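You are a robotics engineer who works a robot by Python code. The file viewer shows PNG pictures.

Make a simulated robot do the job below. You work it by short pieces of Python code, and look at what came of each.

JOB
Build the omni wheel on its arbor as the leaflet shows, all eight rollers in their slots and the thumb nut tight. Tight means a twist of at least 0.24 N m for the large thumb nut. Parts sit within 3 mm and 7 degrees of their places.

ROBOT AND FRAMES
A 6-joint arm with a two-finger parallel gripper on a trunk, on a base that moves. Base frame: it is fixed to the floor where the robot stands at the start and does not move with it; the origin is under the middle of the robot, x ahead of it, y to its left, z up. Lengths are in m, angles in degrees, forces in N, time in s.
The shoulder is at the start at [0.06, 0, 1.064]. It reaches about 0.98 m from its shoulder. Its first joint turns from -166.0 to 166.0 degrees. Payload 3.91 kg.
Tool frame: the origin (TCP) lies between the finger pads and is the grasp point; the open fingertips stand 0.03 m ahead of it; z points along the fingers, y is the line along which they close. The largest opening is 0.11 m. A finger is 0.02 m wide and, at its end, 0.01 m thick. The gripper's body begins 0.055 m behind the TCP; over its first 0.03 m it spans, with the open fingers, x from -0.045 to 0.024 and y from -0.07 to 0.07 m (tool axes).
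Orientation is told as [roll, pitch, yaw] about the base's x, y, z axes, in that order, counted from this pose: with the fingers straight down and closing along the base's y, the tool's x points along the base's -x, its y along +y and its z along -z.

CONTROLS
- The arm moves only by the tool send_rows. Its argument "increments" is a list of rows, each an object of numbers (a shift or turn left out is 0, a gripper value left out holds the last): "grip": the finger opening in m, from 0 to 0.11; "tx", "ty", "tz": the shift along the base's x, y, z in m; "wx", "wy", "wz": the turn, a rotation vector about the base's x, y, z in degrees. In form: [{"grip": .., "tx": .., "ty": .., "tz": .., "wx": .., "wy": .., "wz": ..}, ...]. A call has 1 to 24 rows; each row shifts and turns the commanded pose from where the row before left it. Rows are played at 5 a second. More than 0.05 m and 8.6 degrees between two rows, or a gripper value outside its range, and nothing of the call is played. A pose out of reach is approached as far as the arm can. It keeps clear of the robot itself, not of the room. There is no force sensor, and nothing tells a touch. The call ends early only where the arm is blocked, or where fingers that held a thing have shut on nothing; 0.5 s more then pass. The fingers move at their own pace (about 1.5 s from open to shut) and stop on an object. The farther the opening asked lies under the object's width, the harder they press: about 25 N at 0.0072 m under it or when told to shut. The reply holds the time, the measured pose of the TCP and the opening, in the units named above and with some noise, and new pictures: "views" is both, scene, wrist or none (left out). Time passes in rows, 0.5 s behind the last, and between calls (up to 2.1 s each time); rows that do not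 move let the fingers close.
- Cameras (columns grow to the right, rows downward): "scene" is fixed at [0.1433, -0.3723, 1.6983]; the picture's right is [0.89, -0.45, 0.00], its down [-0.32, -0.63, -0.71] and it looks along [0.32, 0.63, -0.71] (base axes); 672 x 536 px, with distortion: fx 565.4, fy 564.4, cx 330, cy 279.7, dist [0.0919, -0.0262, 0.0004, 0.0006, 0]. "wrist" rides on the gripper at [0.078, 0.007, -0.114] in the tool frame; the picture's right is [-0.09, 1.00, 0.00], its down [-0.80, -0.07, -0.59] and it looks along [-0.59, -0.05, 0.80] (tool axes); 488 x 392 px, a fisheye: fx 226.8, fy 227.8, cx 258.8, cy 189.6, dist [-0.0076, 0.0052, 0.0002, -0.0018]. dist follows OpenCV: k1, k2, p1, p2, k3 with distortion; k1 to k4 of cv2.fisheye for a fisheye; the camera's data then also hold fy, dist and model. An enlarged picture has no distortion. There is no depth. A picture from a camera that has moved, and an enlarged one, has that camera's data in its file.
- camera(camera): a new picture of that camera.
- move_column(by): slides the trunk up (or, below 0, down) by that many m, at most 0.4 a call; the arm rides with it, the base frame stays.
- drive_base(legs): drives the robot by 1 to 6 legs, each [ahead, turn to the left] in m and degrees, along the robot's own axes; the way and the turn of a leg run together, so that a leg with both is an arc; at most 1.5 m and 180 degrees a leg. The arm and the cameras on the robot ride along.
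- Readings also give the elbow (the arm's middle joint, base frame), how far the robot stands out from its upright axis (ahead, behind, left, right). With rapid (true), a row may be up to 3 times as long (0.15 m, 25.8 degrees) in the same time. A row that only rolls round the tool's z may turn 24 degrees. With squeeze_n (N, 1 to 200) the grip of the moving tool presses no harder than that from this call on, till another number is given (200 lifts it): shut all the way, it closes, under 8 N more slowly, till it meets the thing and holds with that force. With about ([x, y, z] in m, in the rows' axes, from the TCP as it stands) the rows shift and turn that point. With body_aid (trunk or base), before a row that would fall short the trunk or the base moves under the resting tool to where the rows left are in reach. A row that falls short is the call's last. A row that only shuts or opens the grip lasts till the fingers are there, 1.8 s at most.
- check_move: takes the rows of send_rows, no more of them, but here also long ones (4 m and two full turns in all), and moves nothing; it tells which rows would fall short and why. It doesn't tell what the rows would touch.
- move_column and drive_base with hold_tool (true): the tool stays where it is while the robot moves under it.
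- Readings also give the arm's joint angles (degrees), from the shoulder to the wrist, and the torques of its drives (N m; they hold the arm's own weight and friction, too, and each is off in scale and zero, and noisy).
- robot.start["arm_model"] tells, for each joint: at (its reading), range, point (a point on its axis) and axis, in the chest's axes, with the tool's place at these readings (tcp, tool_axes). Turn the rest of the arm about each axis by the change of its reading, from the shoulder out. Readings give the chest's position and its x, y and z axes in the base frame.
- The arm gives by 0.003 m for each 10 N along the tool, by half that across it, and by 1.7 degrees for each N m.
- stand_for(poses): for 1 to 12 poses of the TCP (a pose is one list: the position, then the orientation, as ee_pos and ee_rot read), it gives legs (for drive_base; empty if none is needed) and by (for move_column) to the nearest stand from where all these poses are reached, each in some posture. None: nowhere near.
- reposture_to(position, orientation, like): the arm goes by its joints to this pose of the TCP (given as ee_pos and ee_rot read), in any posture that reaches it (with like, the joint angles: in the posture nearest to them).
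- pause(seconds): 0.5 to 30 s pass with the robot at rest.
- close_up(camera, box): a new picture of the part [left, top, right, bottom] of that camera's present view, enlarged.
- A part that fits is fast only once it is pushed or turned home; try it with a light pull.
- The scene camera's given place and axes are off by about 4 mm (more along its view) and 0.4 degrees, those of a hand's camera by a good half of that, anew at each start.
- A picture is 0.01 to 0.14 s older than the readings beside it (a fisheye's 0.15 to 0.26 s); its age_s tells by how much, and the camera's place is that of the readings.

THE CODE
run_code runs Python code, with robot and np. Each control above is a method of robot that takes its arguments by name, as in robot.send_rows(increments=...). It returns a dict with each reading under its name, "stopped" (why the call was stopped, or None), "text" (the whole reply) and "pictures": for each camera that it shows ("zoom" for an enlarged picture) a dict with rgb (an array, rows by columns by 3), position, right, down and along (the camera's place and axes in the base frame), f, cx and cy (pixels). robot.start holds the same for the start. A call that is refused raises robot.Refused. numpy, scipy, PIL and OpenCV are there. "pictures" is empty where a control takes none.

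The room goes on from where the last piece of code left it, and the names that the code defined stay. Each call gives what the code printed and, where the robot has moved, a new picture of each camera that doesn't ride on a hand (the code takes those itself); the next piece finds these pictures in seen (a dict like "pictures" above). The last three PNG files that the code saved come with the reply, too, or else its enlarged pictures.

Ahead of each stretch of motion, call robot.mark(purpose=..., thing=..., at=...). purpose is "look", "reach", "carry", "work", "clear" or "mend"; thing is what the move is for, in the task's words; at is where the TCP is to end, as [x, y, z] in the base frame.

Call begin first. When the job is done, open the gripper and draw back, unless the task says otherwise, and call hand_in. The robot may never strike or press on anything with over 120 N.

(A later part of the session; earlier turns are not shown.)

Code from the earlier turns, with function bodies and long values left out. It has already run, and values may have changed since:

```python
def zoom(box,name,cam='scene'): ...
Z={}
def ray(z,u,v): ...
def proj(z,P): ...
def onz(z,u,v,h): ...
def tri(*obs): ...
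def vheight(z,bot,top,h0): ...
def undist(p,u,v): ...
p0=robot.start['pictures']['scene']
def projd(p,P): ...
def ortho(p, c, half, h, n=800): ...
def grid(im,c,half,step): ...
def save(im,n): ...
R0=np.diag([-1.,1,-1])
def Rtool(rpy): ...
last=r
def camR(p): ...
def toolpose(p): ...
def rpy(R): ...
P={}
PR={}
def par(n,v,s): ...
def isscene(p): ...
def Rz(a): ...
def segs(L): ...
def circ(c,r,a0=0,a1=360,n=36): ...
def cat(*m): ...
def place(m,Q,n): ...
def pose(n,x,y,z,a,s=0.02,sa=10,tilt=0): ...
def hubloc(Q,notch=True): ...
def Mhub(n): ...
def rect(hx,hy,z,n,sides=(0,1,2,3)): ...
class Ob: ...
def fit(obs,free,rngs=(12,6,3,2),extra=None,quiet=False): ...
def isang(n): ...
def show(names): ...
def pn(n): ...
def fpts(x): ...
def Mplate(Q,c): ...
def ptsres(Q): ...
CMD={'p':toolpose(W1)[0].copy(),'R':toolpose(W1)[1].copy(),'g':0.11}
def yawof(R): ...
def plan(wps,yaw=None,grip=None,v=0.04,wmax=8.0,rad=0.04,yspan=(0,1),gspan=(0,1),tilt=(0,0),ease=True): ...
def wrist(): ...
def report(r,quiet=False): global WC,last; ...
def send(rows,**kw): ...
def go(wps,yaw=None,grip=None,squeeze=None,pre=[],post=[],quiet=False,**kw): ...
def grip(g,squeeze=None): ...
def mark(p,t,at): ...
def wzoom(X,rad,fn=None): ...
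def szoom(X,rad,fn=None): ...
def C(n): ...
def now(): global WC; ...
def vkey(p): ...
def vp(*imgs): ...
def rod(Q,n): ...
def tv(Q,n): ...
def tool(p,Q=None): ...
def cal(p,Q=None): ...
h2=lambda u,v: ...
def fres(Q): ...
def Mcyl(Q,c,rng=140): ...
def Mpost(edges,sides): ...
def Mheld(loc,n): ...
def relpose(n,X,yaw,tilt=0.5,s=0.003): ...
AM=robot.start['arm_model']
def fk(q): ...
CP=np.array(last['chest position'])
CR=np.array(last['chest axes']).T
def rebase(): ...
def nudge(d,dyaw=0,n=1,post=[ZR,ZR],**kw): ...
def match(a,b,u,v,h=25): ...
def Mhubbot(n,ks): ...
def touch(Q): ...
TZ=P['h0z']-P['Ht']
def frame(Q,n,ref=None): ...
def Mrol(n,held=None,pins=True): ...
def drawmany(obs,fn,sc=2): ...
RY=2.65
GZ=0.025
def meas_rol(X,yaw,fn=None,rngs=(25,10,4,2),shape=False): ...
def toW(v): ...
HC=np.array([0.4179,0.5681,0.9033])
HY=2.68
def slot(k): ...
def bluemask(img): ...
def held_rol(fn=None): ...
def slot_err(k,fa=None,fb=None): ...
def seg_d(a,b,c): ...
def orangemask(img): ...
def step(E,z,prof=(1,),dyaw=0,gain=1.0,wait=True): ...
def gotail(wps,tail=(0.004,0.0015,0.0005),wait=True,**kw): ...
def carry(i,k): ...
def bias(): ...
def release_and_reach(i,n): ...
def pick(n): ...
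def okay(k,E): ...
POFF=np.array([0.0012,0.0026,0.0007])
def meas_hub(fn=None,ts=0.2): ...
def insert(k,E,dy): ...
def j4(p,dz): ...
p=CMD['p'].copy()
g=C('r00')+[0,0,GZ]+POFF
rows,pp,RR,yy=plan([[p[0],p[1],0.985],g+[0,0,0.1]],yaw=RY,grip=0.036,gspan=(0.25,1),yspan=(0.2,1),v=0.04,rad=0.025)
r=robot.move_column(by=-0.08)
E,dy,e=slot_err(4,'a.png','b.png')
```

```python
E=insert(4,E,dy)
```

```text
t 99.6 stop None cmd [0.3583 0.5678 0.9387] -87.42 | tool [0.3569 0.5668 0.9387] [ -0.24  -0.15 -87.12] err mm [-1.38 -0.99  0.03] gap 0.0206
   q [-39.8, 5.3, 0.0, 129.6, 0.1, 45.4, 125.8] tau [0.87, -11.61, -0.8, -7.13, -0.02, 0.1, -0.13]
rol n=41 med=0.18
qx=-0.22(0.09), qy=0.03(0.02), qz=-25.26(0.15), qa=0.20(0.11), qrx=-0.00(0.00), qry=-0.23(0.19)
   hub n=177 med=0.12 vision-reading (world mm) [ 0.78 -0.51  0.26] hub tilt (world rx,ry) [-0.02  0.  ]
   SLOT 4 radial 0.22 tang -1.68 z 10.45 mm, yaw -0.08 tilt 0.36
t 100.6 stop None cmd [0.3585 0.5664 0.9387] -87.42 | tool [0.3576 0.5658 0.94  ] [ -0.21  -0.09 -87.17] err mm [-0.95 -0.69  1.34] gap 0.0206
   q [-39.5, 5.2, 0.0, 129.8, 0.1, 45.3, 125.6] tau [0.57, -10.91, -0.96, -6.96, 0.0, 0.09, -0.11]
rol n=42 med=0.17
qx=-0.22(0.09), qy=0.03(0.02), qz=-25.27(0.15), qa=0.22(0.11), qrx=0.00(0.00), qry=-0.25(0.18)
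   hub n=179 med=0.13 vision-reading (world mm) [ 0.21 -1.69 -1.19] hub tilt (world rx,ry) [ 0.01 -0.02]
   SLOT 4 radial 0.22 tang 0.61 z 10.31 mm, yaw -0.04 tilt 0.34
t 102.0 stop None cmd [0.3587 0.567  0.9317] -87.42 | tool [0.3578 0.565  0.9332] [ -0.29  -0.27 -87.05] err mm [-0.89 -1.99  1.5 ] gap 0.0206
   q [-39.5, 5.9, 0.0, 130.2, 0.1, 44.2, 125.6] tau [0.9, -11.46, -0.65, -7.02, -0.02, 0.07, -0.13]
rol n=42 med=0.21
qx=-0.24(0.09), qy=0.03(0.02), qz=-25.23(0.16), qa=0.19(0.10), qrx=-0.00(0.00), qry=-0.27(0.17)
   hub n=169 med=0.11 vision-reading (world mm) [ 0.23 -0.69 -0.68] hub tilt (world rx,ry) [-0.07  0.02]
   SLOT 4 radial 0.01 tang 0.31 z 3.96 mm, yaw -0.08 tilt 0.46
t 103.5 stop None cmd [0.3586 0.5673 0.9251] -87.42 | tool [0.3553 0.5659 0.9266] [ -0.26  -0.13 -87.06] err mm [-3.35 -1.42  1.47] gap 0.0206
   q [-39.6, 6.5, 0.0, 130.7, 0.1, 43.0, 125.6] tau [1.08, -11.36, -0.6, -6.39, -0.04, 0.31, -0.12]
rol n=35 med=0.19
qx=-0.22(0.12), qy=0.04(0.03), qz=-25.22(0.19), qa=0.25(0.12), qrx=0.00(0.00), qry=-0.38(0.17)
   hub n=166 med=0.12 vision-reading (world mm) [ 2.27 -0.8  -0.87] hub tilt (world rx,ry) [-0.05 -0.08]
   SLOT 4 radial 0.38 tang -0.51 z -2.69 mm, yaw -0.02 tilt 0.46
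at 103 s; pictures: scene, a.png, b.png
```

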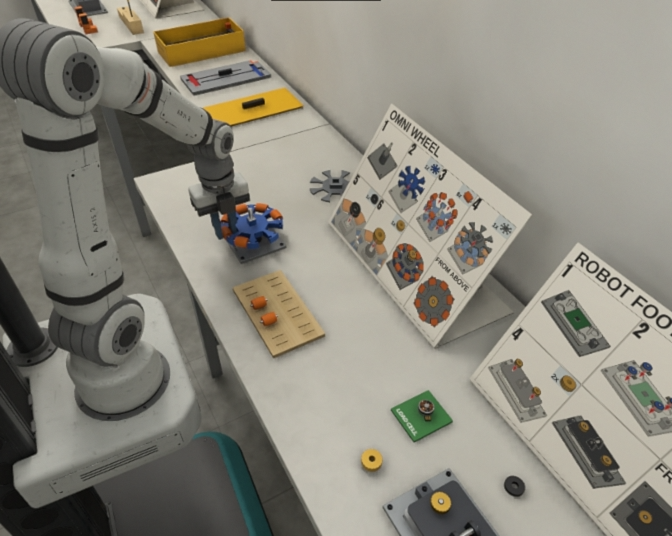

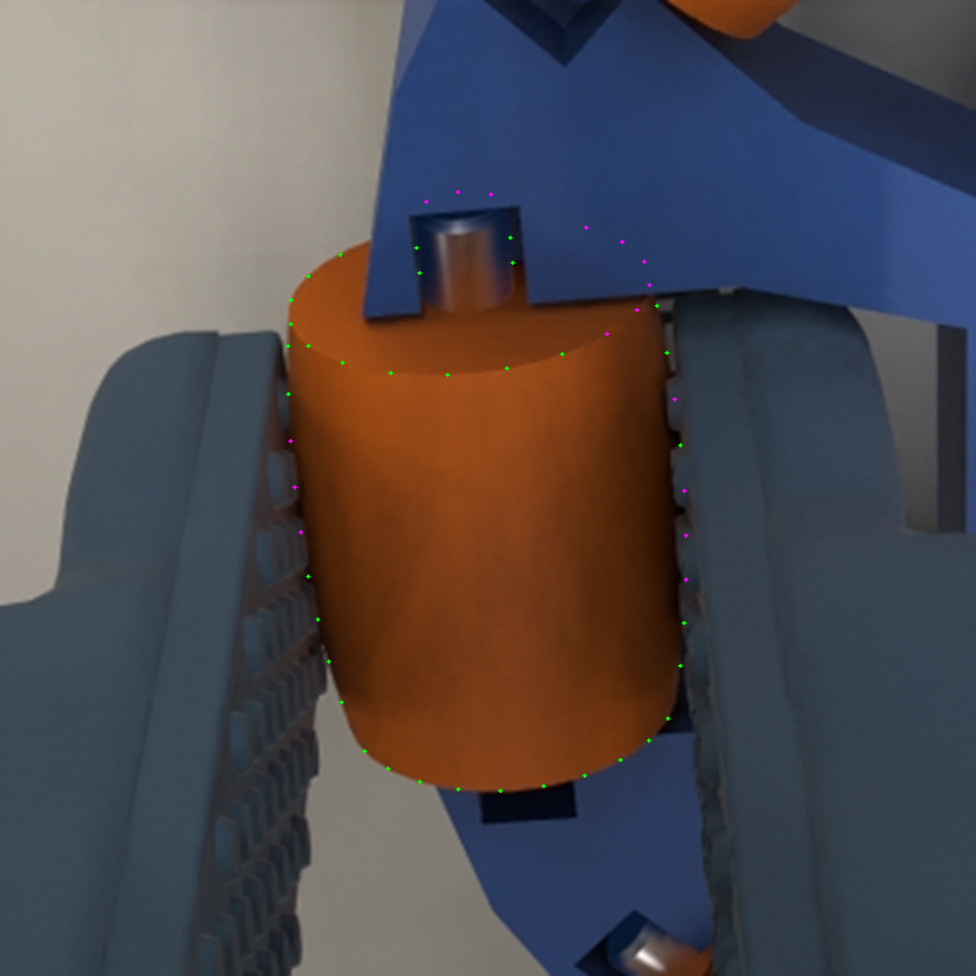

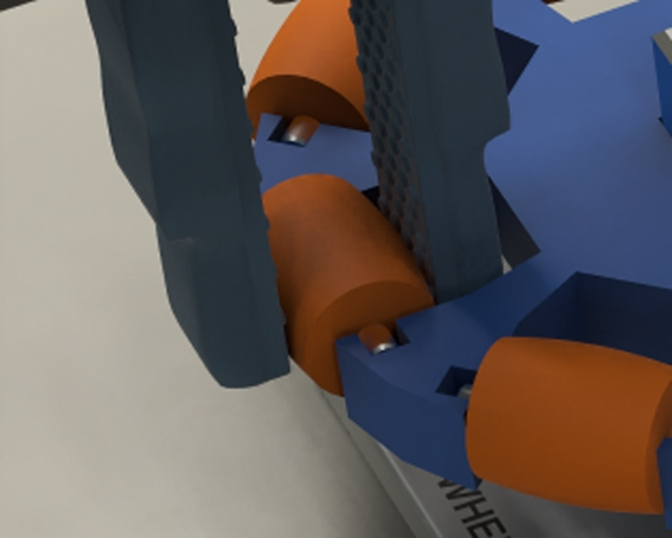

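```python
POFF=np.array([0.0005,0.003,0.0]);OFF=np.array([0.0011,0.0023,-0.0005])
d=C('r01')+[0,0,GZ]-CMD['p']
print(robot.check_move(increments=[{'tz':0.05},{'tx':d[0],'ty':d[1],'wz':90},{'tz':d[2]-0.05}])['text'])
release_and_reach(7,'r01');szoom(HC,0.065,'c.png')
pick('r01');carry(7,7)
E,dy,e=slot_err(7,'a.png','b.png')
```

```text
every row is in reach
t 109.4 stop None cmd [0.3548 0.3716 0.895 ] 2.65 | tool [0.3548 0.3688 0.8966] [ 0.06 -0.41  2.97] err mm [-0.01 -2.74  1.61] gap 0.0354
   q [-7.0, -0.2, 0.0, 145.4, 0.1, 34.5, 3.0] tau [0.74, -8.03, -0.37, -5.83, -0.01, 0.13, -0.13]
rol n=49 med=0.13
qx=0.02(0.08), qy=0.75(0.02), qz=-25.96(0.14), qa=-0.11(0.10), qrx=0.00(0.00), qry=0.27(0.17)
   offset cmd-true [ 0.49  3.75 -0.96]
t 110.1 stop None cmd [0.3548 0.3716 0.895 ] 2.65 | tool [0.3548 0.3689 0.8964] [ 0.07 -0.4   2.98] err mm [ 0.07 -2.64  1.4 ] gap 0.0205
   q [-7.0, -0.2, 0.0, 145.4, 0.1, 34.5, 3.0] tau [0.85, -7.97, -0.65, -5.87, -0.03, 0.09, -0.14]
rol n=46 med=0.19
qx=0.04(0.09), qy=0.01(0.02), qz=-25.58(0.15), qa=0.10(0.10), qrx=-0.00(0.00), qry=0.24(0.16)
t 113.2 stop None cmd [0.4634 0.5299 0.9419] 47.58 | tool [0.4628 0.5295 0.9428] [-0.08 -0.18 47.59] err mm [-0.59 -0.38  0.87] gap 0.0205
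   q [-26.9, 13.3, 0.0, 118.2, 0.0, 48.3, -21.6] tau [0.95, -14.5, -0.82, -7.57, 0.0, 0.13, -0.12]
rol n=45 med=0.17
qx=0.13(0.09), qy=0.02(0.02), qz=-25.73(0.15), qa=0.14(0.11), qrx=-0.00(0.00), qry=0.17(0.16)
   hub n=185 med=0.12 vision-reading (world mm) [ 0.37 -1.53 -0.69] hub tilt (world rx,ry) [-0.01 -0.01]
   SLOT 7 radial 0.43 tang 0.49 z 13.03 mm, yaw -0.49 tilt 0.01
at 113 s; pictures: scene, c.png, a.png, b.png
```

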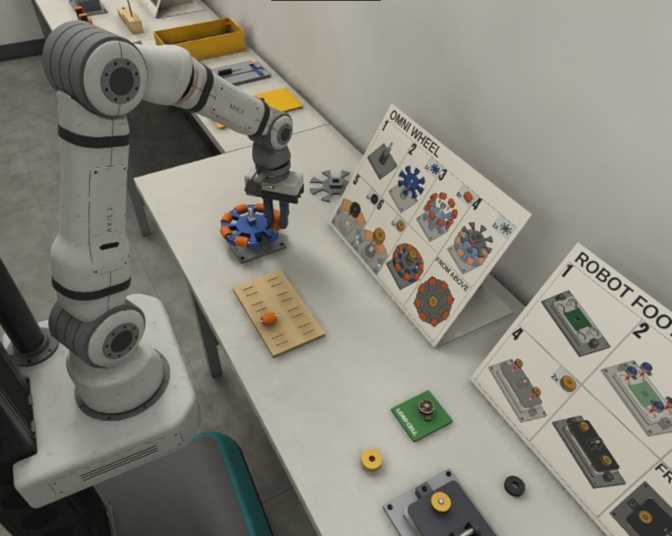

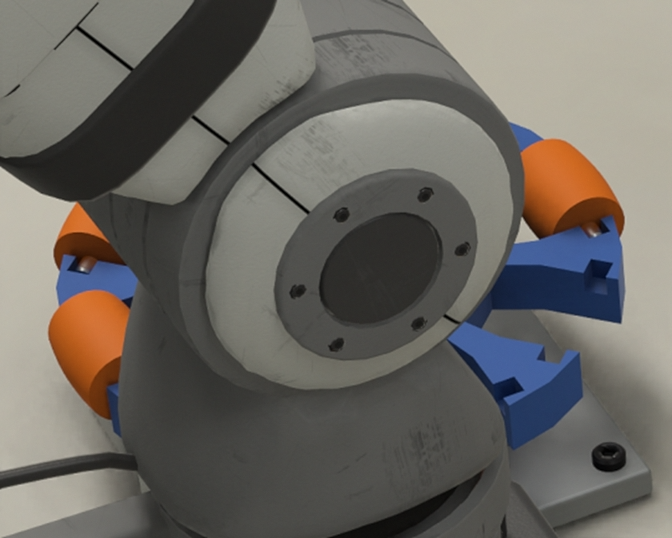

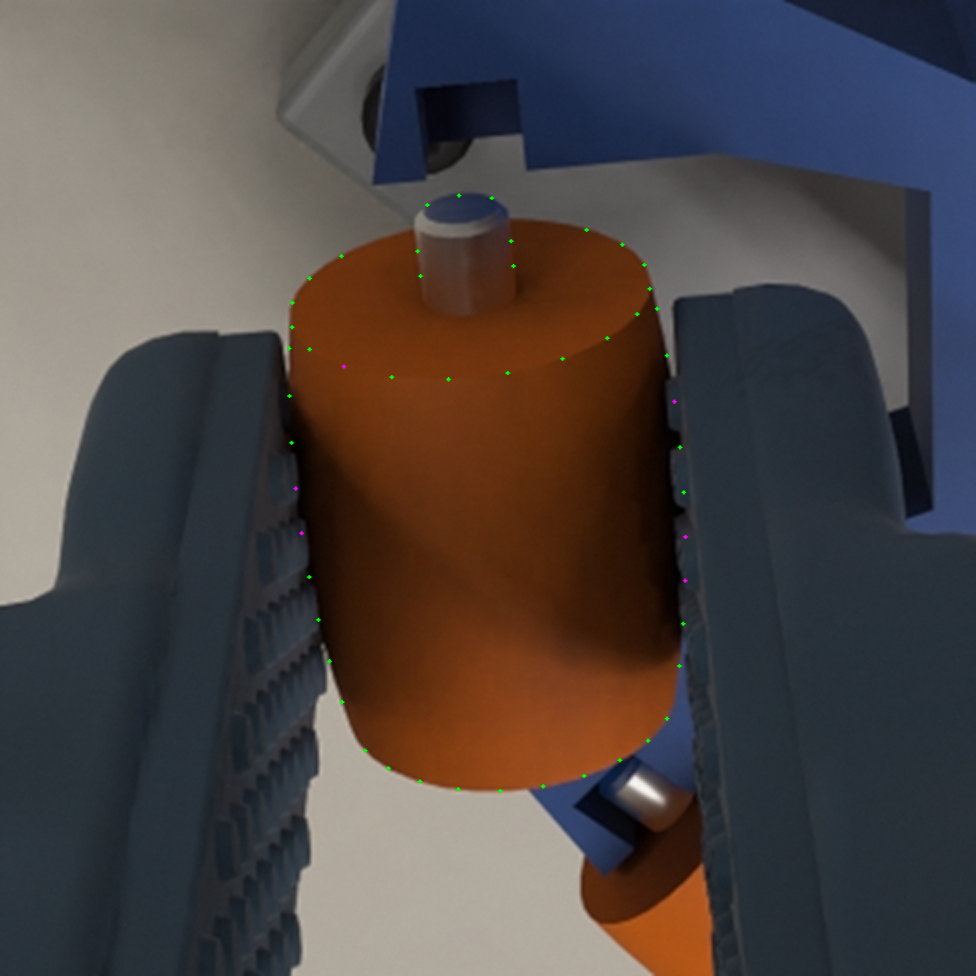

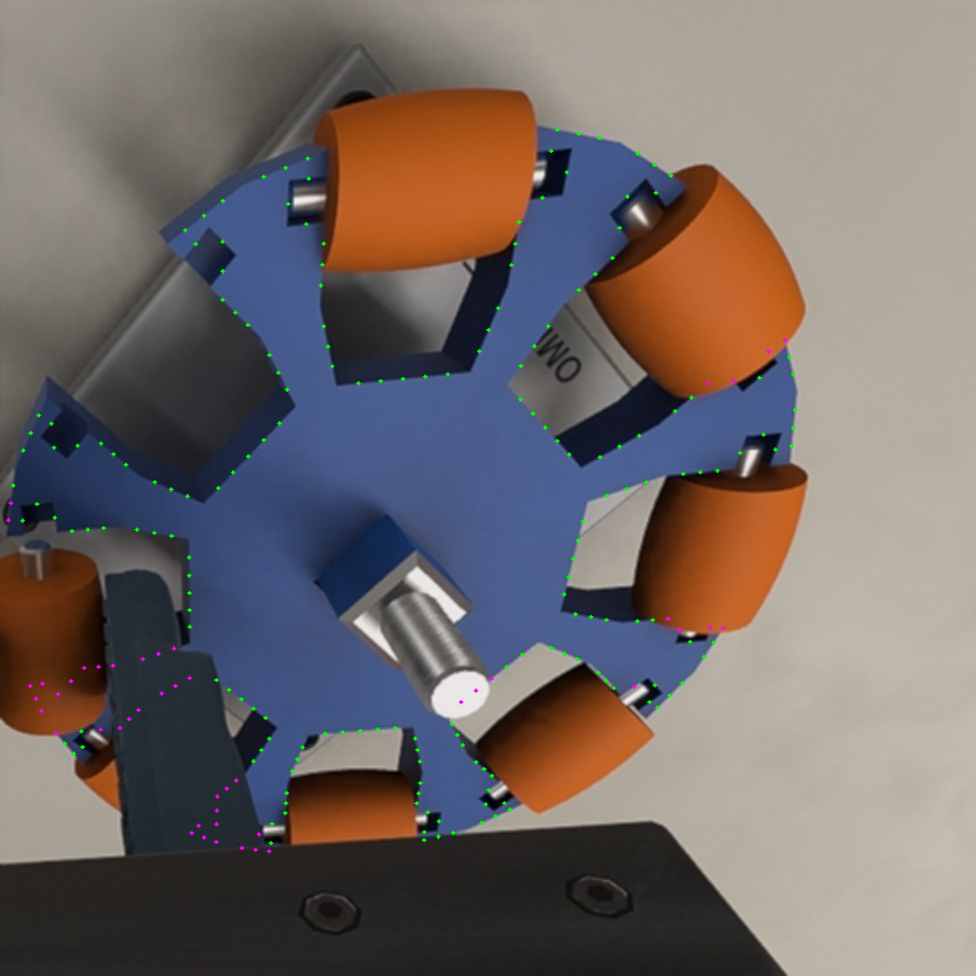

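```python
def insert(k,E,dy):
    for it in range(3):
        if okay(k,E): break
        step(E-bias(),min(E[2],0.0112),prof=(1,1),dyaw=-0.8*dy if abs(dy)>0.45 else 0,gain=0.65);E,dy,e=slot_err(k)
    if not okay(k,E): print('NOT ALIGNED');return E
    step(E-bias(),0.0033,prof=(1.5,4,3),dyaw=-0.8*dy if abs(dy)>0.45 else 0,gain=0.6);E,dy,e=slot_err(k)
    step(E-bias(),-0.0026,prof=(1,2.5,2),dyaw=-0.8*dy if abs(dy)>0.45 else 0,gain=0.65)
    E,dy,e=slot_err(k,'a.png');szoom(slot(k),0.035,'b.png')
    return E
E=insert(7,E,dy)
```

```text
t 114.7 stop None cmd [0.463  0.5299 0.9322] 47.98 | tool [0.4628 0.5284 0.9331] [ 0.07 -0.2  48.03] err mm [-0.22 -1.47  0.91] gap 0.0205
   q [-26.9, 14.0, 0.0, 119.0, 0.0, 46.8, -22.1] tau [0.59, -15.06, -0.63, -7.2, -0.02, 0.15, -0.15]
rol n=40 med=0.24
qx=0.11(0.10), qy=0.02(0.02), qz=-25.70(0.16), qa=0.12(0.11), qrx=-0.00(0.00), qry=0.09(0.19)
   hub n=169 med=0.13 vision-reading (world mm) [-0.52 -1.25 -0.69] hub tilt (world rx,ry) [0.06 0.03]
   SLOT 7 radial 0.25 tang -0.35 z 3.44 mm, yaw 0.31 tilt 0.08
t 116.1 stop None cmd [0.4631 0.5302 0.9261] 47.98 | tool [0.4625 0.5292 0.9277] [-0.02 -0.13 48.01] err mm [-0.59 -1.01  1.58] gap 0.0205
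   q [-26.9, 14.6, 0.0, 119.3, 0.0, 46.0, -22.1] tau [0.71, -14.79, -0.48, -7.43, -0.03, 0.1, -0.11]
rol n=39 med=0.25
qx=0.17(0.12), qy=0.02(0.03), qz=-25.77(0.19), qa=0.11(0.11), qrx=0.00(0.00), qry=0.03(0.18)
   hub n=171 med=0.12 vision-reading (world mm) [ 0.07 -1.78 -1.13] hub tilt (world rx,ry) [0.   0.02]
   SLOT 7 radial 0.34 tang -0.03 z -2.50 mm, yaw 0.21 tilt 0.11
at 116 s; pictures: scene, a.png, b.png
```

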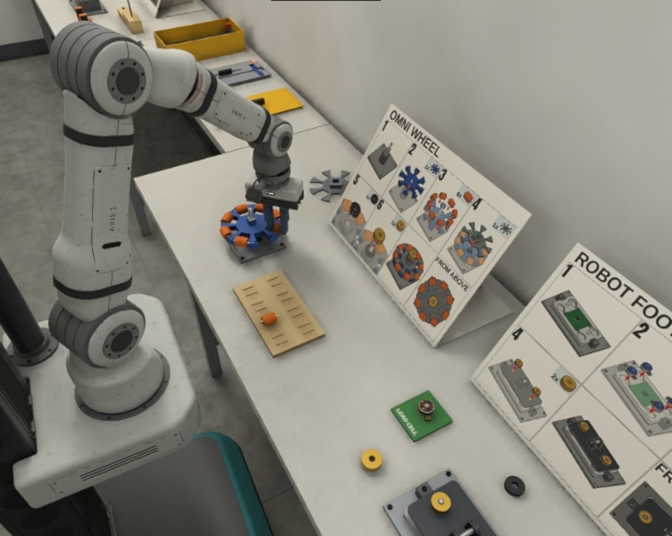

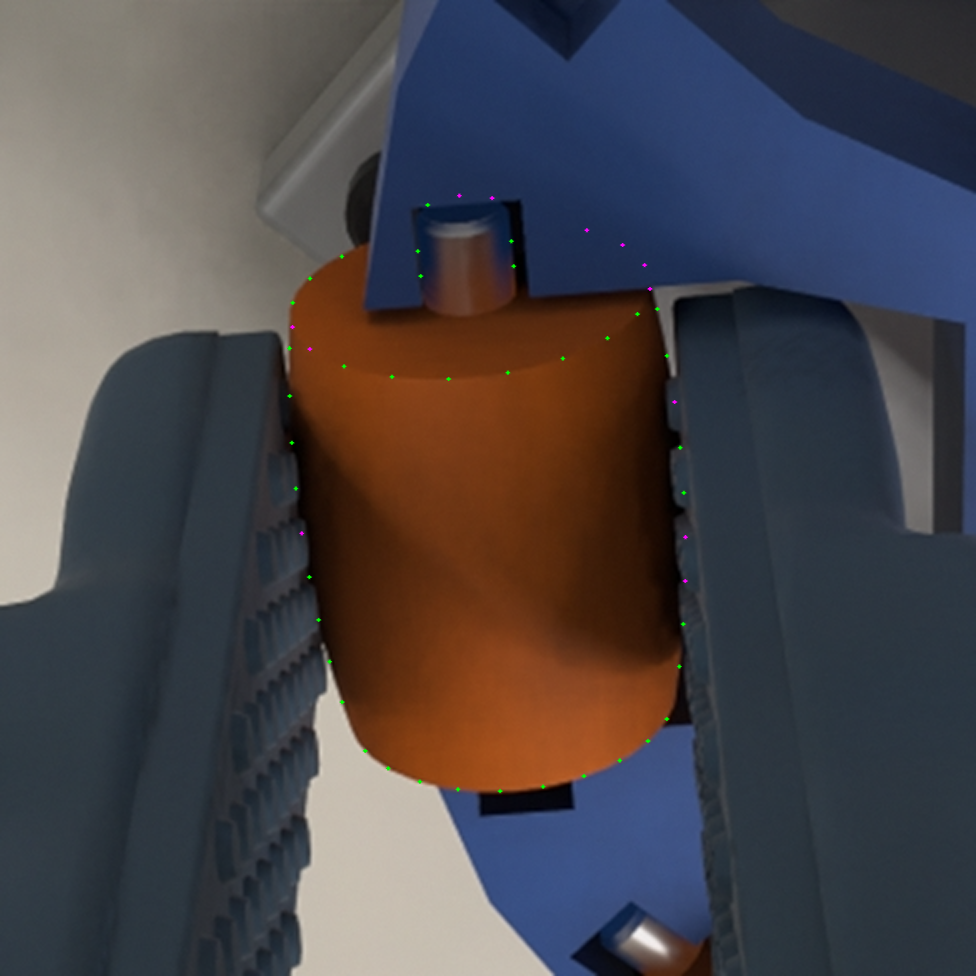

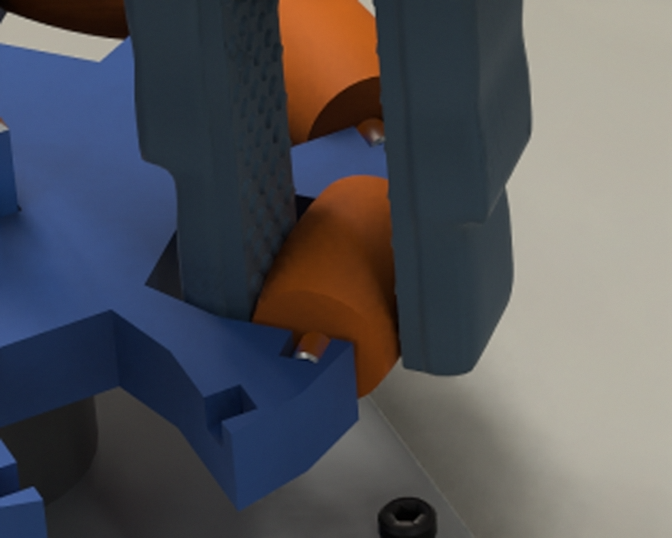

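```python
POFF=np.array([0.0005,0.0033,-0.0005]);OFF=np.array([0.0008,0.0025,-0.0005])
release_and_reach(8,'r02')
pick('r02');carry(8,6)
E,dy,e=slot_err(6,'a.png','b.png')
```

```text
t 120.3 stop None cmd [0.357  0.3238 0.8945] 2.65 | tool [0.3573 0.3224 0.8957] [-0.08 -0.22  2.92] err mm [ 0.25 -1.37  1.21] gap 0.0354
   q [2.6, 0.3, 0.0, 145.0, -0.1, 34.5, -6.4] tau [0.95, -8.47, -0.41, -6.25, -0.01, 0.1, -0.1]
rol n=48 med=0.14
qx=-0.51(0.08), qy=0.22(0.02), qz=-24.89(0.14), qa=-0.08(0.10), qrx=0.00(0.00), qry=-0.02(0.18)
   offset cmd-true [-0.02  3.49 -0.39]
t 121.1 stop None cmd [0.357  0.3238 0.8945] 2.65 | tool [0.3574 0.3224 0.8955] [-0.08 -0.22  2.92] err mm [ 0.34 -1.37  1.01] gap 0.0206
   q [2.6, 0.4, 0.0, 145.0, -0.1, 34.5, -6.4] tau [0.8, -7.92, -0.53, -5.89, -0.05, 0.11, -0.14]
rol n=44 med=0.13
qx=-0.73(0.09), qy=0.00(0.02), qz=-24.50(0.14), qa=-0.10(0.10), qrx=0.00(0.00), qry=0.08(0.17)
t 124.1 stop None cmd [0.4222 0.5106 0.9408] 2.58 | tool [0.4213 0.5095 0.9415] [-0.09 -0.15  2.83] err mm [-0.98 -1.1   0.72] gap 0.0206
   q [-27.1, 7.8, 0.0, 126.1, -0.1, 46.1, 23.4] tau [0.86, -12.33, -0.68, -7.09, -0.02, 0.14, -0.1]
rol n=45 med=0.15
qx=-0.54(0.09), qy=-0.00(0.02), qz=-24.74(0.14), qa=-0.10(0.11), qrx=0.00(0.00), qry=-0.11(0.16)
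   hub n=179 med=0.12 vision-reading (world mm) [-0.26 -1.47 -0.94] hub tilt (world rx,ry) [-0.02 -0.02]
   SLOT 6 radial 0.10 tang -0.39 z 12.51 mm, yaw -0.16 tilt 0.25
at 124 s; pictures: scene, c.png, a.png, b.png
```

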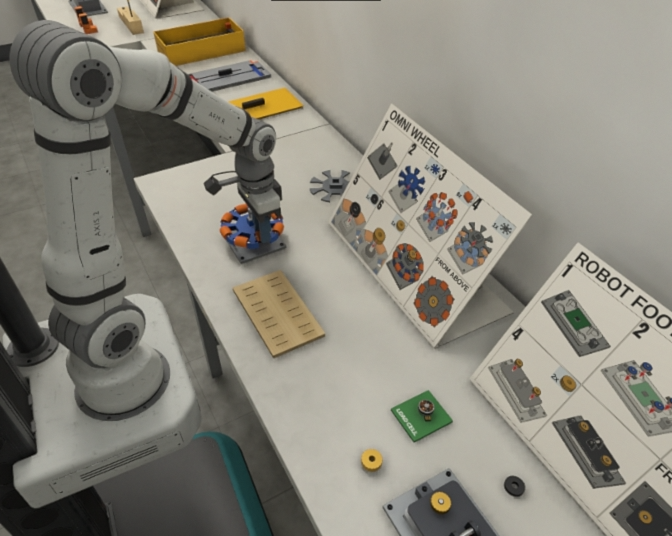

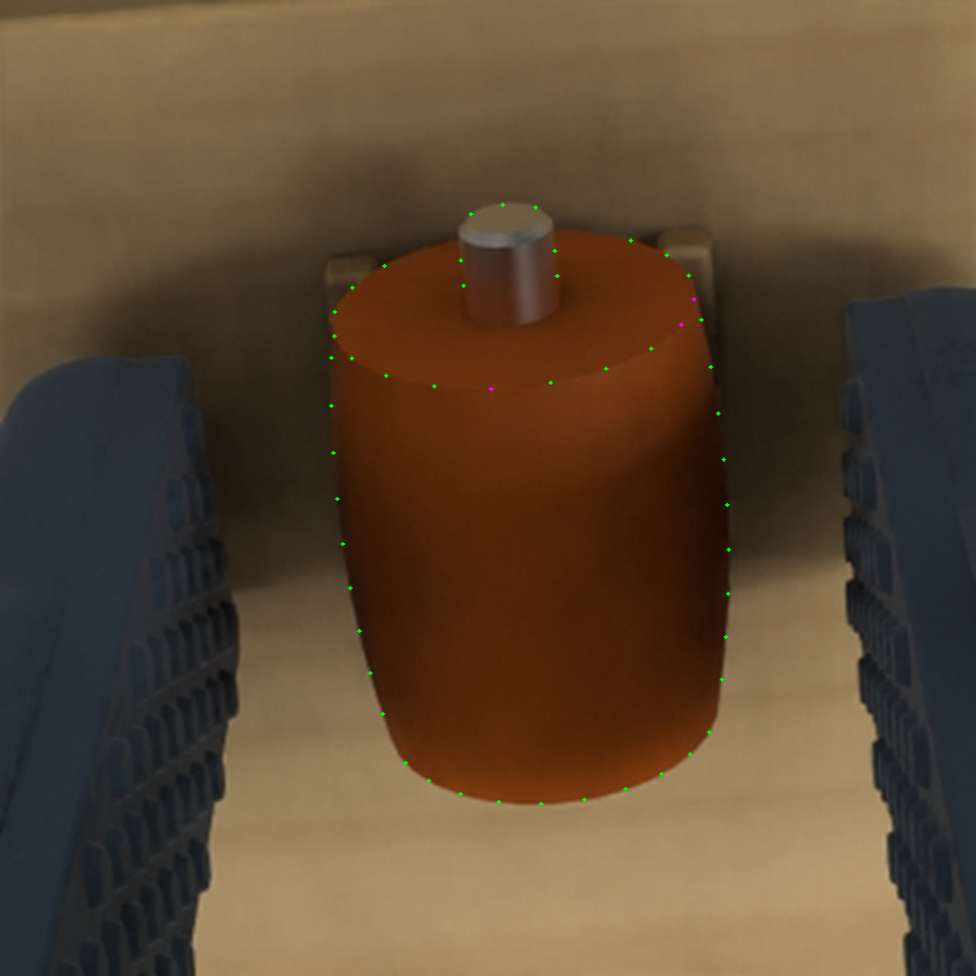

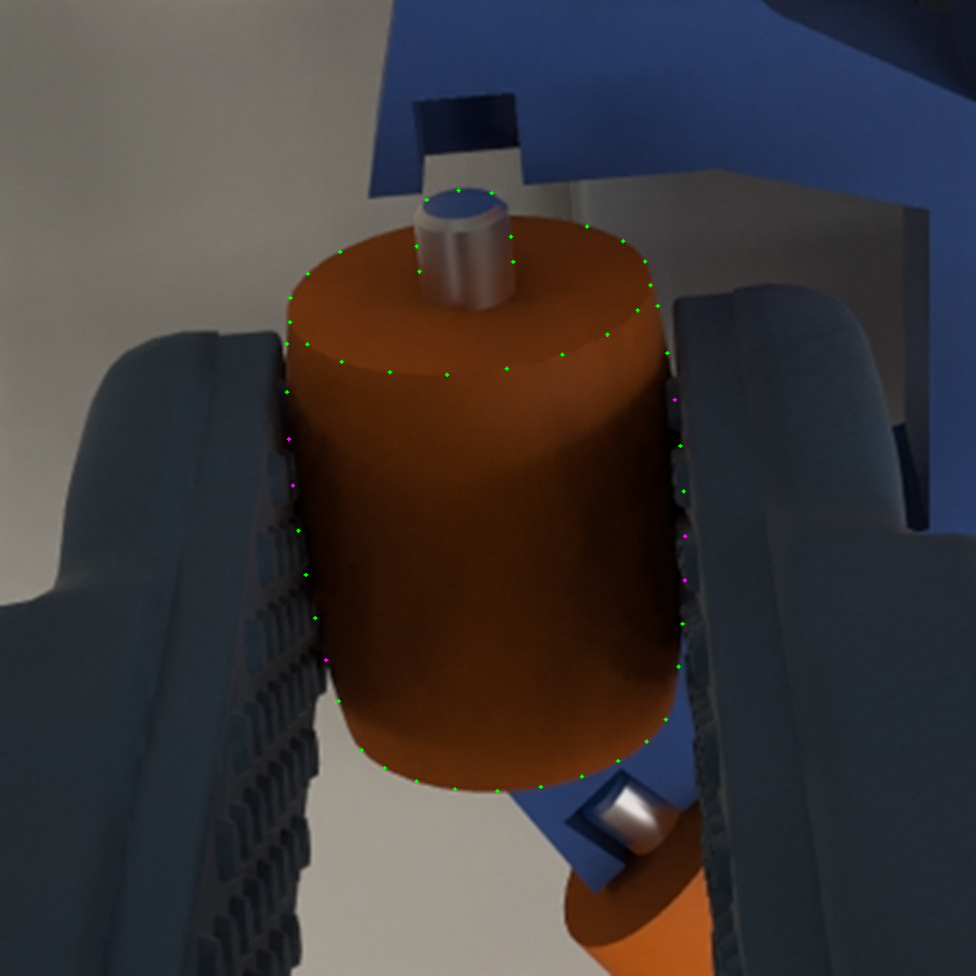

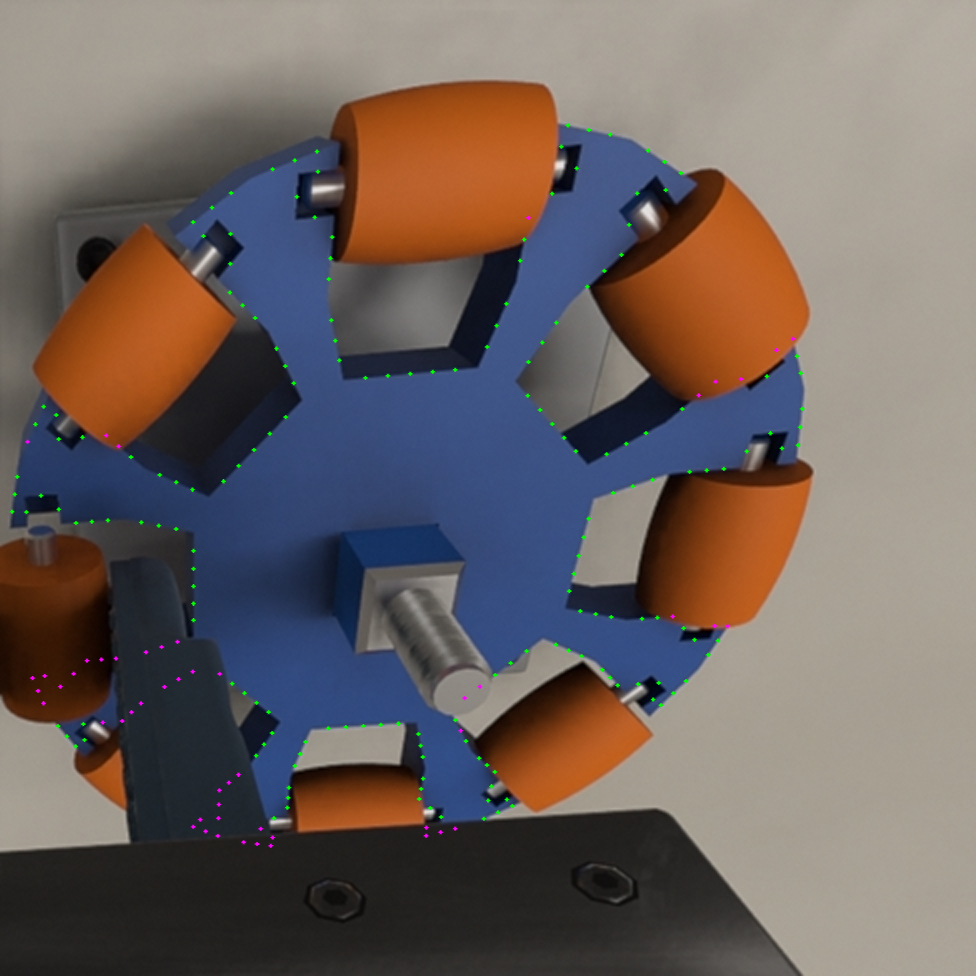

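```python
E=insert(6,E,dy)
for n,v in dict(Cb=.016,Ch=.012,Cq=.0084).items(): par(n,v,0.001)
def covloc(Q): return cat(hubloc(Q,False),rect(Q['Cq'],Q['Cq'],Q['Ch'],5),*[segs([(Rz(k*np.pi/2)@[Q['Cb'],-.012,Q['Ch']],Rz(k*np.pi/2)@[Q['Cb'],.012,Q['Ch']],5)]) for k in range(4)])
c=cal(Z['cov']);X=onz(c,343,218.5,TZ+0.017)
pose('c0',X[0],X[1],TZ+0.005,-26.3);PR['c0z']=(TZ+0.005,0.0002)
oc=Ob('covS',Z['cov'],lambda Q,c:place(covloc(Q),Q,'c0'),mask=lambda p,u,c:u[:,0]<570-0.535*u[:,1])
fit([oc],pn('c0')+['Cb','Ch','Cq']);oc.draw('c.png')
cs=cal(p0)
BLc=onz(cs,*undist(p0,329,225),TZ);BRc=onz(cs,*undist(p0,435,348),TZ);nrm=(BLc-BRc)/np.linalg.norm(BLc-BRc)
def onplane(c,u,v,X0,n): o,d=ray(c,u,v);return o+d*((X0-o)@n)/(d@n)
print(BLc,BRc,onplane(cs,*undist(p0,391,104),BLc,nrm),onplane(cs,*undist(p0,531,213),BRc,nrm))
B2=onz(cs,*undist(p0,471,379),TZ);print(B2,onplane(cs,*undist(p0,578,243),B2,nrm),onz(cs,*undist(p0,610,535),TZ))
print('spacer',onz(cal(Z['spa']),348,257,TZ+0.008),'nut',onz(cal(Z['nut']),334,255,TZ+0.018))
```

```text
t 125.7 stop None cmd [0.4224 0.5107 0.9316] 2.58 | tool [0.4211 0.508  0.9317] [-0.06 -0.06  2.74] err mm [-1.32 -2.64  0.11] gap 0.0206
   q [-27.1, 8.8, 0.0, 126.6, -0.1, 44.5, 23.4] tau [1.08, -12.61, -0.67, -6.9, -0.03, 0.1, -0.13]
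rol n=43 med=0.16
qx=-0.57(0.10), qy=0.01(0.02), qz=-24.69(0.15), qa=-0.05(0.10), qrx=0.00(0.00), qry=-0.08(0.16)
   hub n=168 med=0.12 vision-reading (world mm) [ 0.49  0.02 -0.83] hub tilt (world rx,ry) [-0.    0.06]
   SLOT 6 radial 0.08 tang 0.18 z 2.87 mm, yaw -0.11 tilt 0.20
t 127.0 stop None cmd [0.4222 0.5107 0.9261] 2.58 | tool [0.4216 0.5085 0.9271] [ 0.02 -0.14  2.87] err mm [-0.56 -2.24  0.98] gap 0.0206
   q [-27.0, 9.2, 0.0, 127.1, -0.1, 43.7, 23.2] tau [1.39, -11.59, -0.52, -6.06, -0.18, 0.25, -0.14]
rol n=40 med=0.21
qx=-0.59(0.10), qy=0.03(0.02), qz=-24.65(0.16), qa=-0.08(0.10), qrx=0.00(0.00), qry=-0.07(0.17)
   hub n=167 med=0.14 vision-reading (world mm) [-0.67 -0.77 -1.51] hub tilt (world rx,ry) [2.12 0.17]
   SLOT 6 radial 0.38 tang -0.42 z -0.13 mm, yaw 0.00 tilt 0.27
covS n=155 med=0.08
c0x=679.18(0.13), c0y=675.55(0.26), c0z=854.40(0.20), c0a=-26.57(0.08), Cb=16.15(0.16), Ch=12.10(0.13), Cq=8.30(0.10)
[0.5972 0.5471 0.8494] [0.6172 0.133  0.8494] [0.7439 0.5542 1.1162] [0.7642 0.1401 1.1162]
[0.6358 0.0465 0.8494] [0.7831 0.0536 1.1121] [ 0.652  -0.2557  0.8494]
spacer [ 0.5744 -0.1435  0.8574] nut [ 0.3955 -0.0172  0.8674]
at 127 s; pictures: scene, a.png, b.png, c.png
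```

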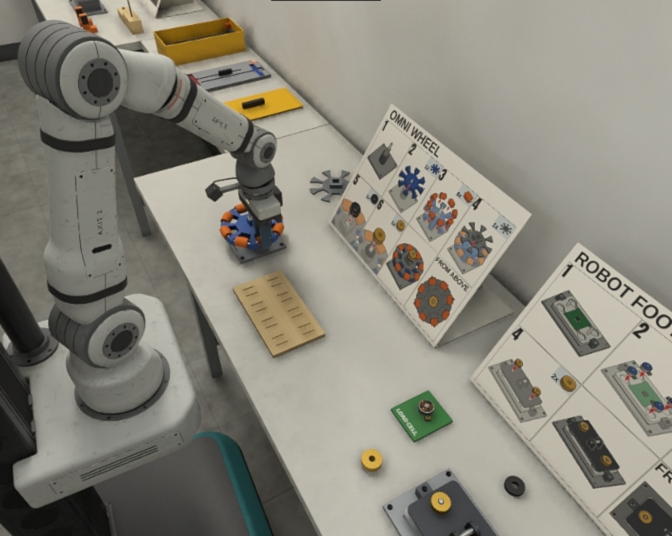

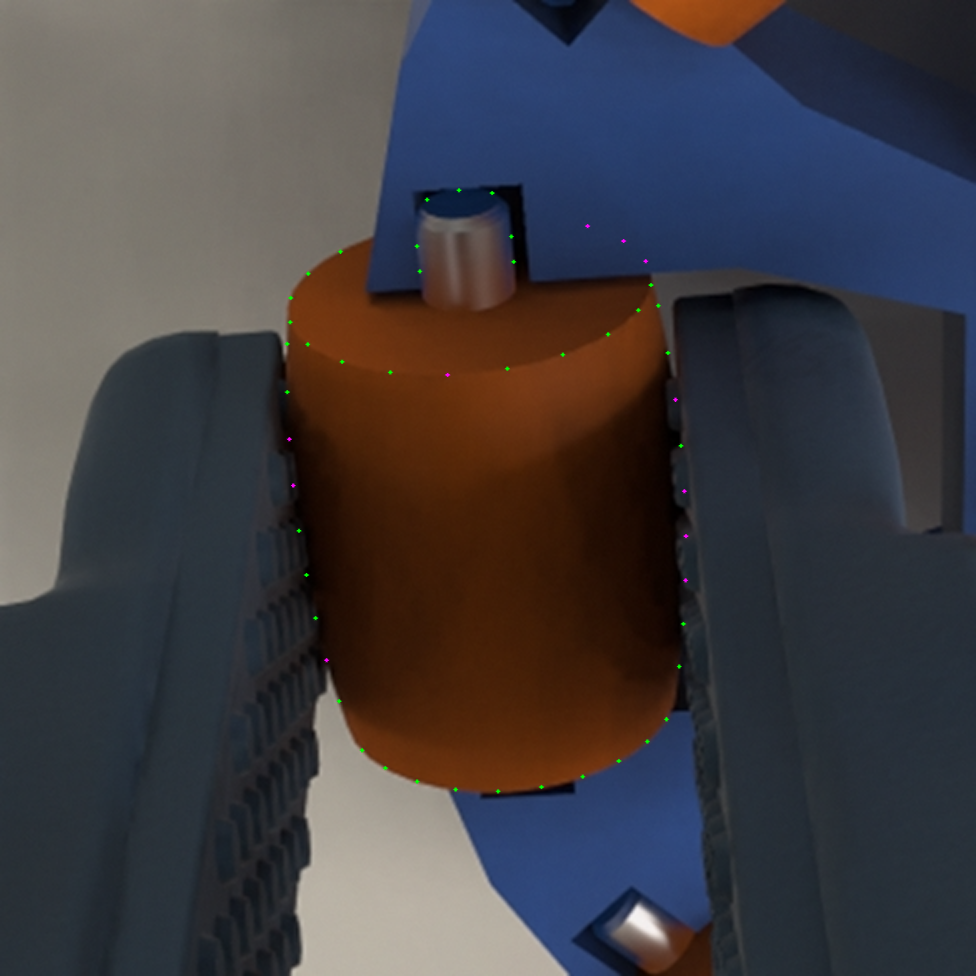

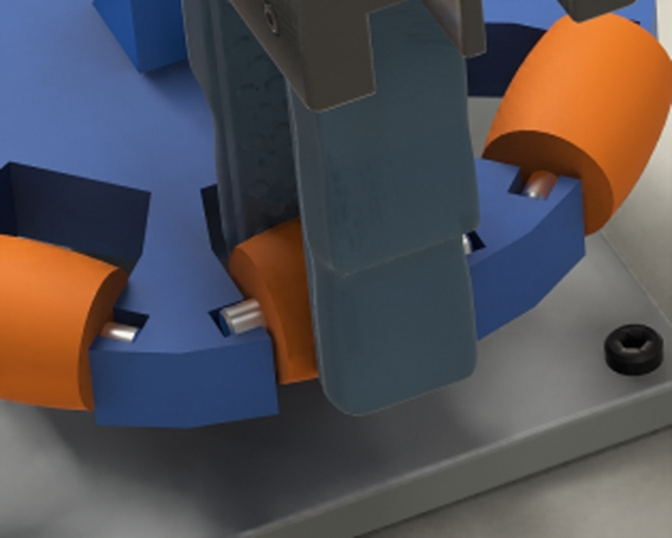

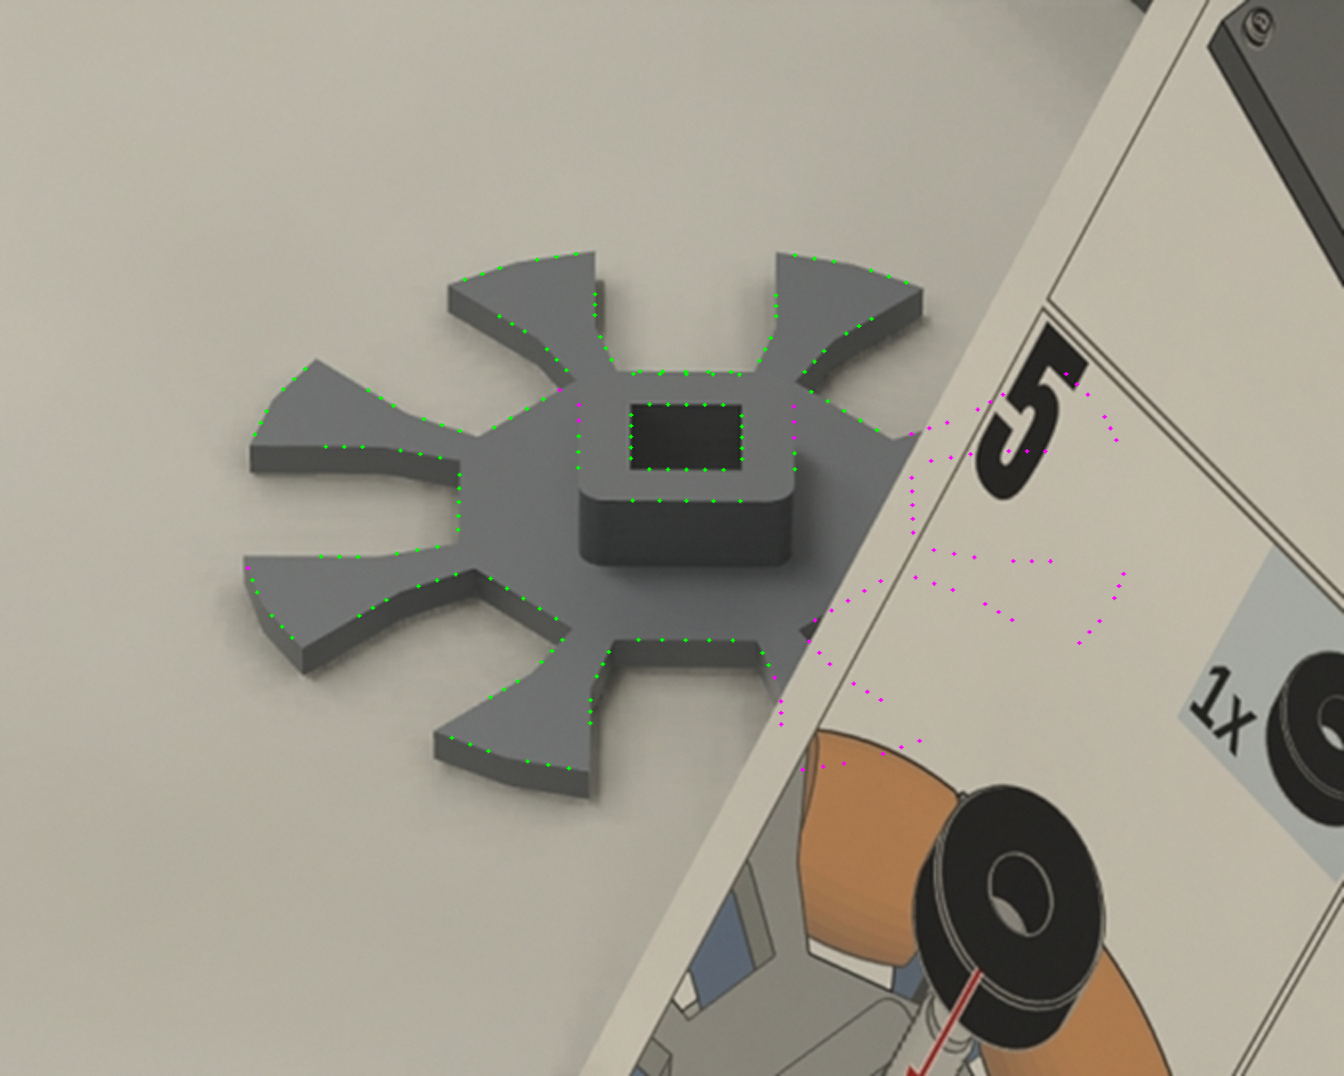

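```python
step(Rz(np.radians(HY+270))@np.array([0.0007,-0.0001,0]),-0.0003,prof=(1,))
E,dy,e=slot_err(6,'a.png');zz=szoom(HC,0.065,'b.png')
```

```text
t 128.0 stop None cmd [0.4223 0.5114 0.9258] 2.58 | tool [0.4216 0.5101 0.9256] [-0.03 -0.02  2.85] err mm [-0.66 -1.27 -0.18] gap 0.0206
   q [-27.1, 9.3, 0.0, 126.9, -0.1, 43.7, 23.4] tau [0.66, -12.82, -0.6, -6.91, 0.02, 0.08, -0.11]
rol n=40 med=0.21
qx=-0.57(0.11), qy=0.02(0.02), qz=-24.66(0.17), qa=-0.00(0.10), qrx=-0.00(0.00), qry=-0.11(0.17)
   hub n=169 med=0.14 vision-reading (world mm) [-0.11 -1.85  0.27] hub tilt (world rx,ry) [-0.    0.08]
   SLOT 6 radial -0.20 tang 0.14 z -2.06 mm, yaw 0.08 tilt 0.21
at 128 s; pictures: scene, a.png, b.png
```

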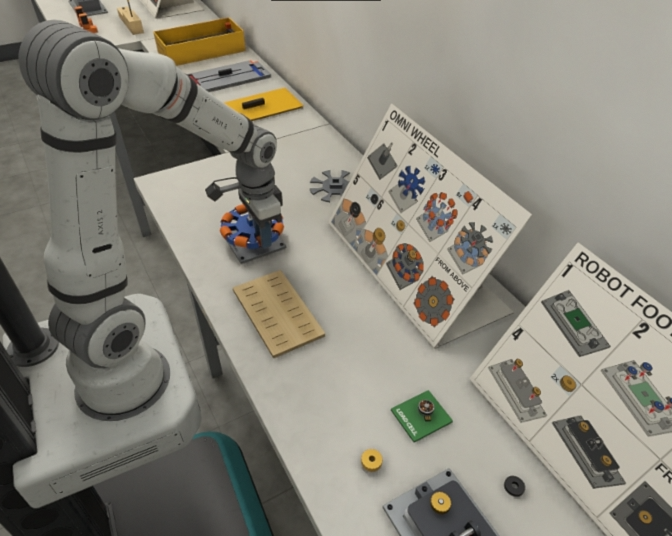

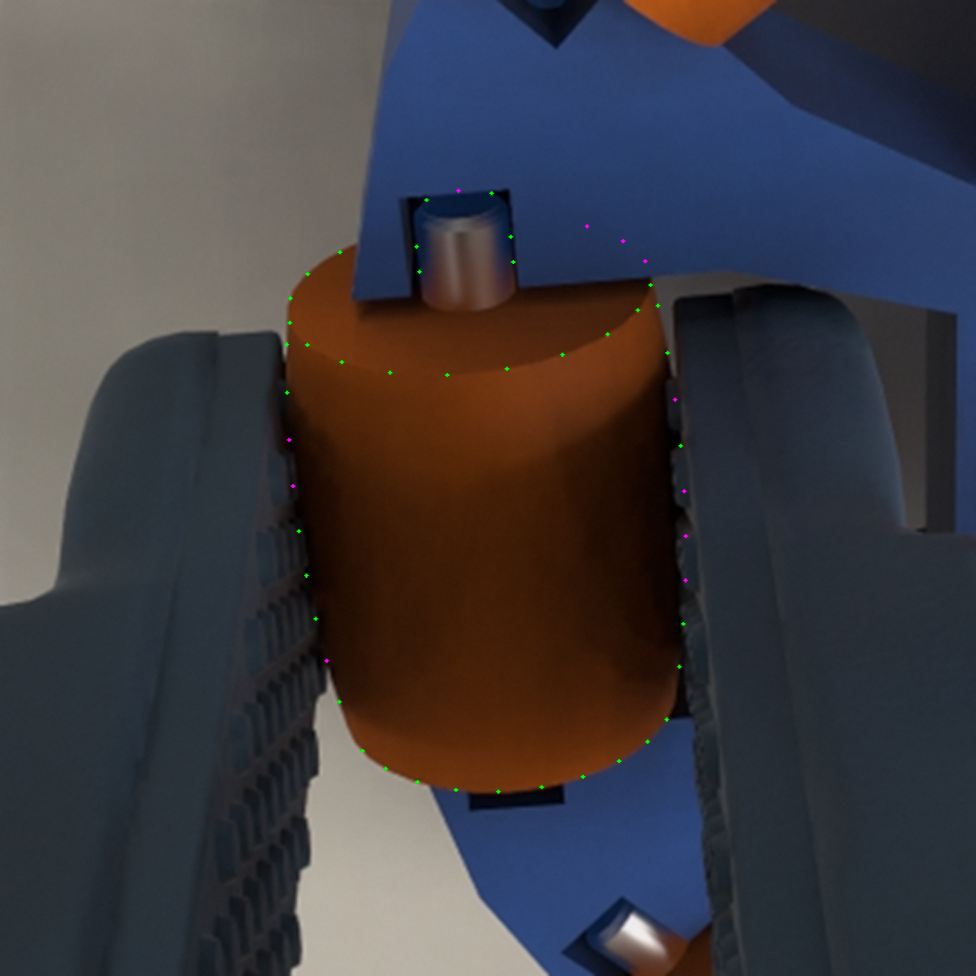

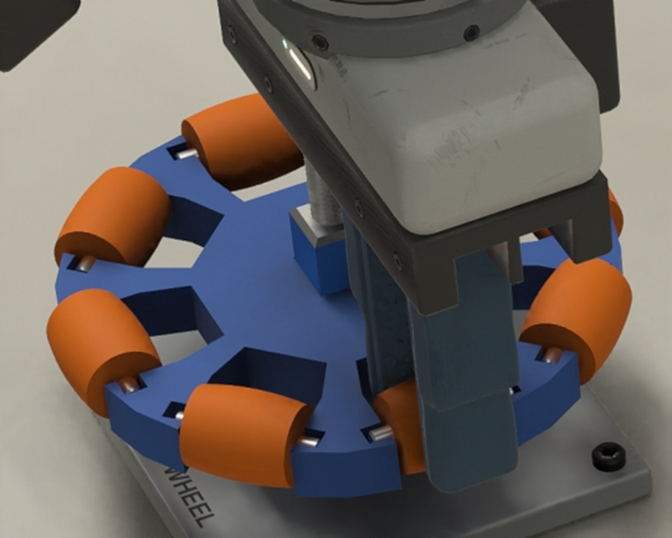

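```python
p=CMD['p'].copy()
mark('clear','roller 8',p)
send([{'grip':0.026}])
CY=np.degrees(P['c0a']);g=C('c0')+[0,0,0.032]+OFF
mark('reach','grey cover plate',g)
gotail([[p[0],p[1],0.992],[0.56,0.63,0.985],[g[0],g[1],0.96],g+[0,0,0.005]],yaw=CY,grip=0.05,gspan=(0.17,1),yspan=(0.12,0.85),v=0.04,rad=[0.02,0.05,0.04])
def bodymask(img,gap):
    # drop points hidden by the gripper's body or fingers
    def f(p,u,c):
        t,R=c['tool'];o=R.T@(c['position']-t);X=(p-t)@R;ok=np.ones(len(p),bool)
        for s in np.linspace(0.2,0.995,70):
            Y=o+(X-o)*s
            ok&=~((Y[:,2]<-0.054)&(Y[:,0]<0.025)&(np.abs(Y[:,1])<0.071))
            ok&=~((Y[:,2]<0.03)&(np.abs(Y[:,0])<0.0115)&(np.abs(Y[:,1])>gap/2-0.0005)&(np.abs(Y[:,1])<gap/2+np.where(Y[:,2]>0.008,0.011,0.016)))
        return ok
    return f
def meas_cov(X=None,yaw=None,fn=None):
    t,R=tool(WC)
    if X is None: X=t+R@R0@C('k');yaw=yawof(R)+np.degrees(P['ka'])
    z=wzoom(X,0.072);relpose('k',X,yaw,tilt=1.0)
    o=Ob('cov',z,Mheld(covloc,'k'),mask=bodymask(z,last['finger_gap']));fit([o],pn('k'),rngs=(10,6,3,2))
    if fn:o.draw(fn)
    return o
o=meas_cov(C('c0'),CY,'a.png')
Z['all8']=szoom(HC,0.065,'b.png')
```

```text
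t 133.0 stop None cmd [0.68   0.678  0.8909] -26.57 | tool [0.6805 0.6757 0.8897] [  0.05  -0.06 -26.41] err mm [ 0.51 -2.37 -1.23] gap 0.0506
   q [-30.1, 51.3, 0.0, 61.6, 0.0, 66.9, 55.6] tau [0.64, -26.92, -0.5, -8.46, 0.01, 0.12, -0.12]
cov n=153 med=0.13
kx=-1.49(0.07), ky=-0.48(0.05), kz=-35.43(0.16), ka=-0.03(0.08), krx=-0.13(0.19), kry=0.06(0.24)
at 133 s; pictures: scene, a.png, b.png
```

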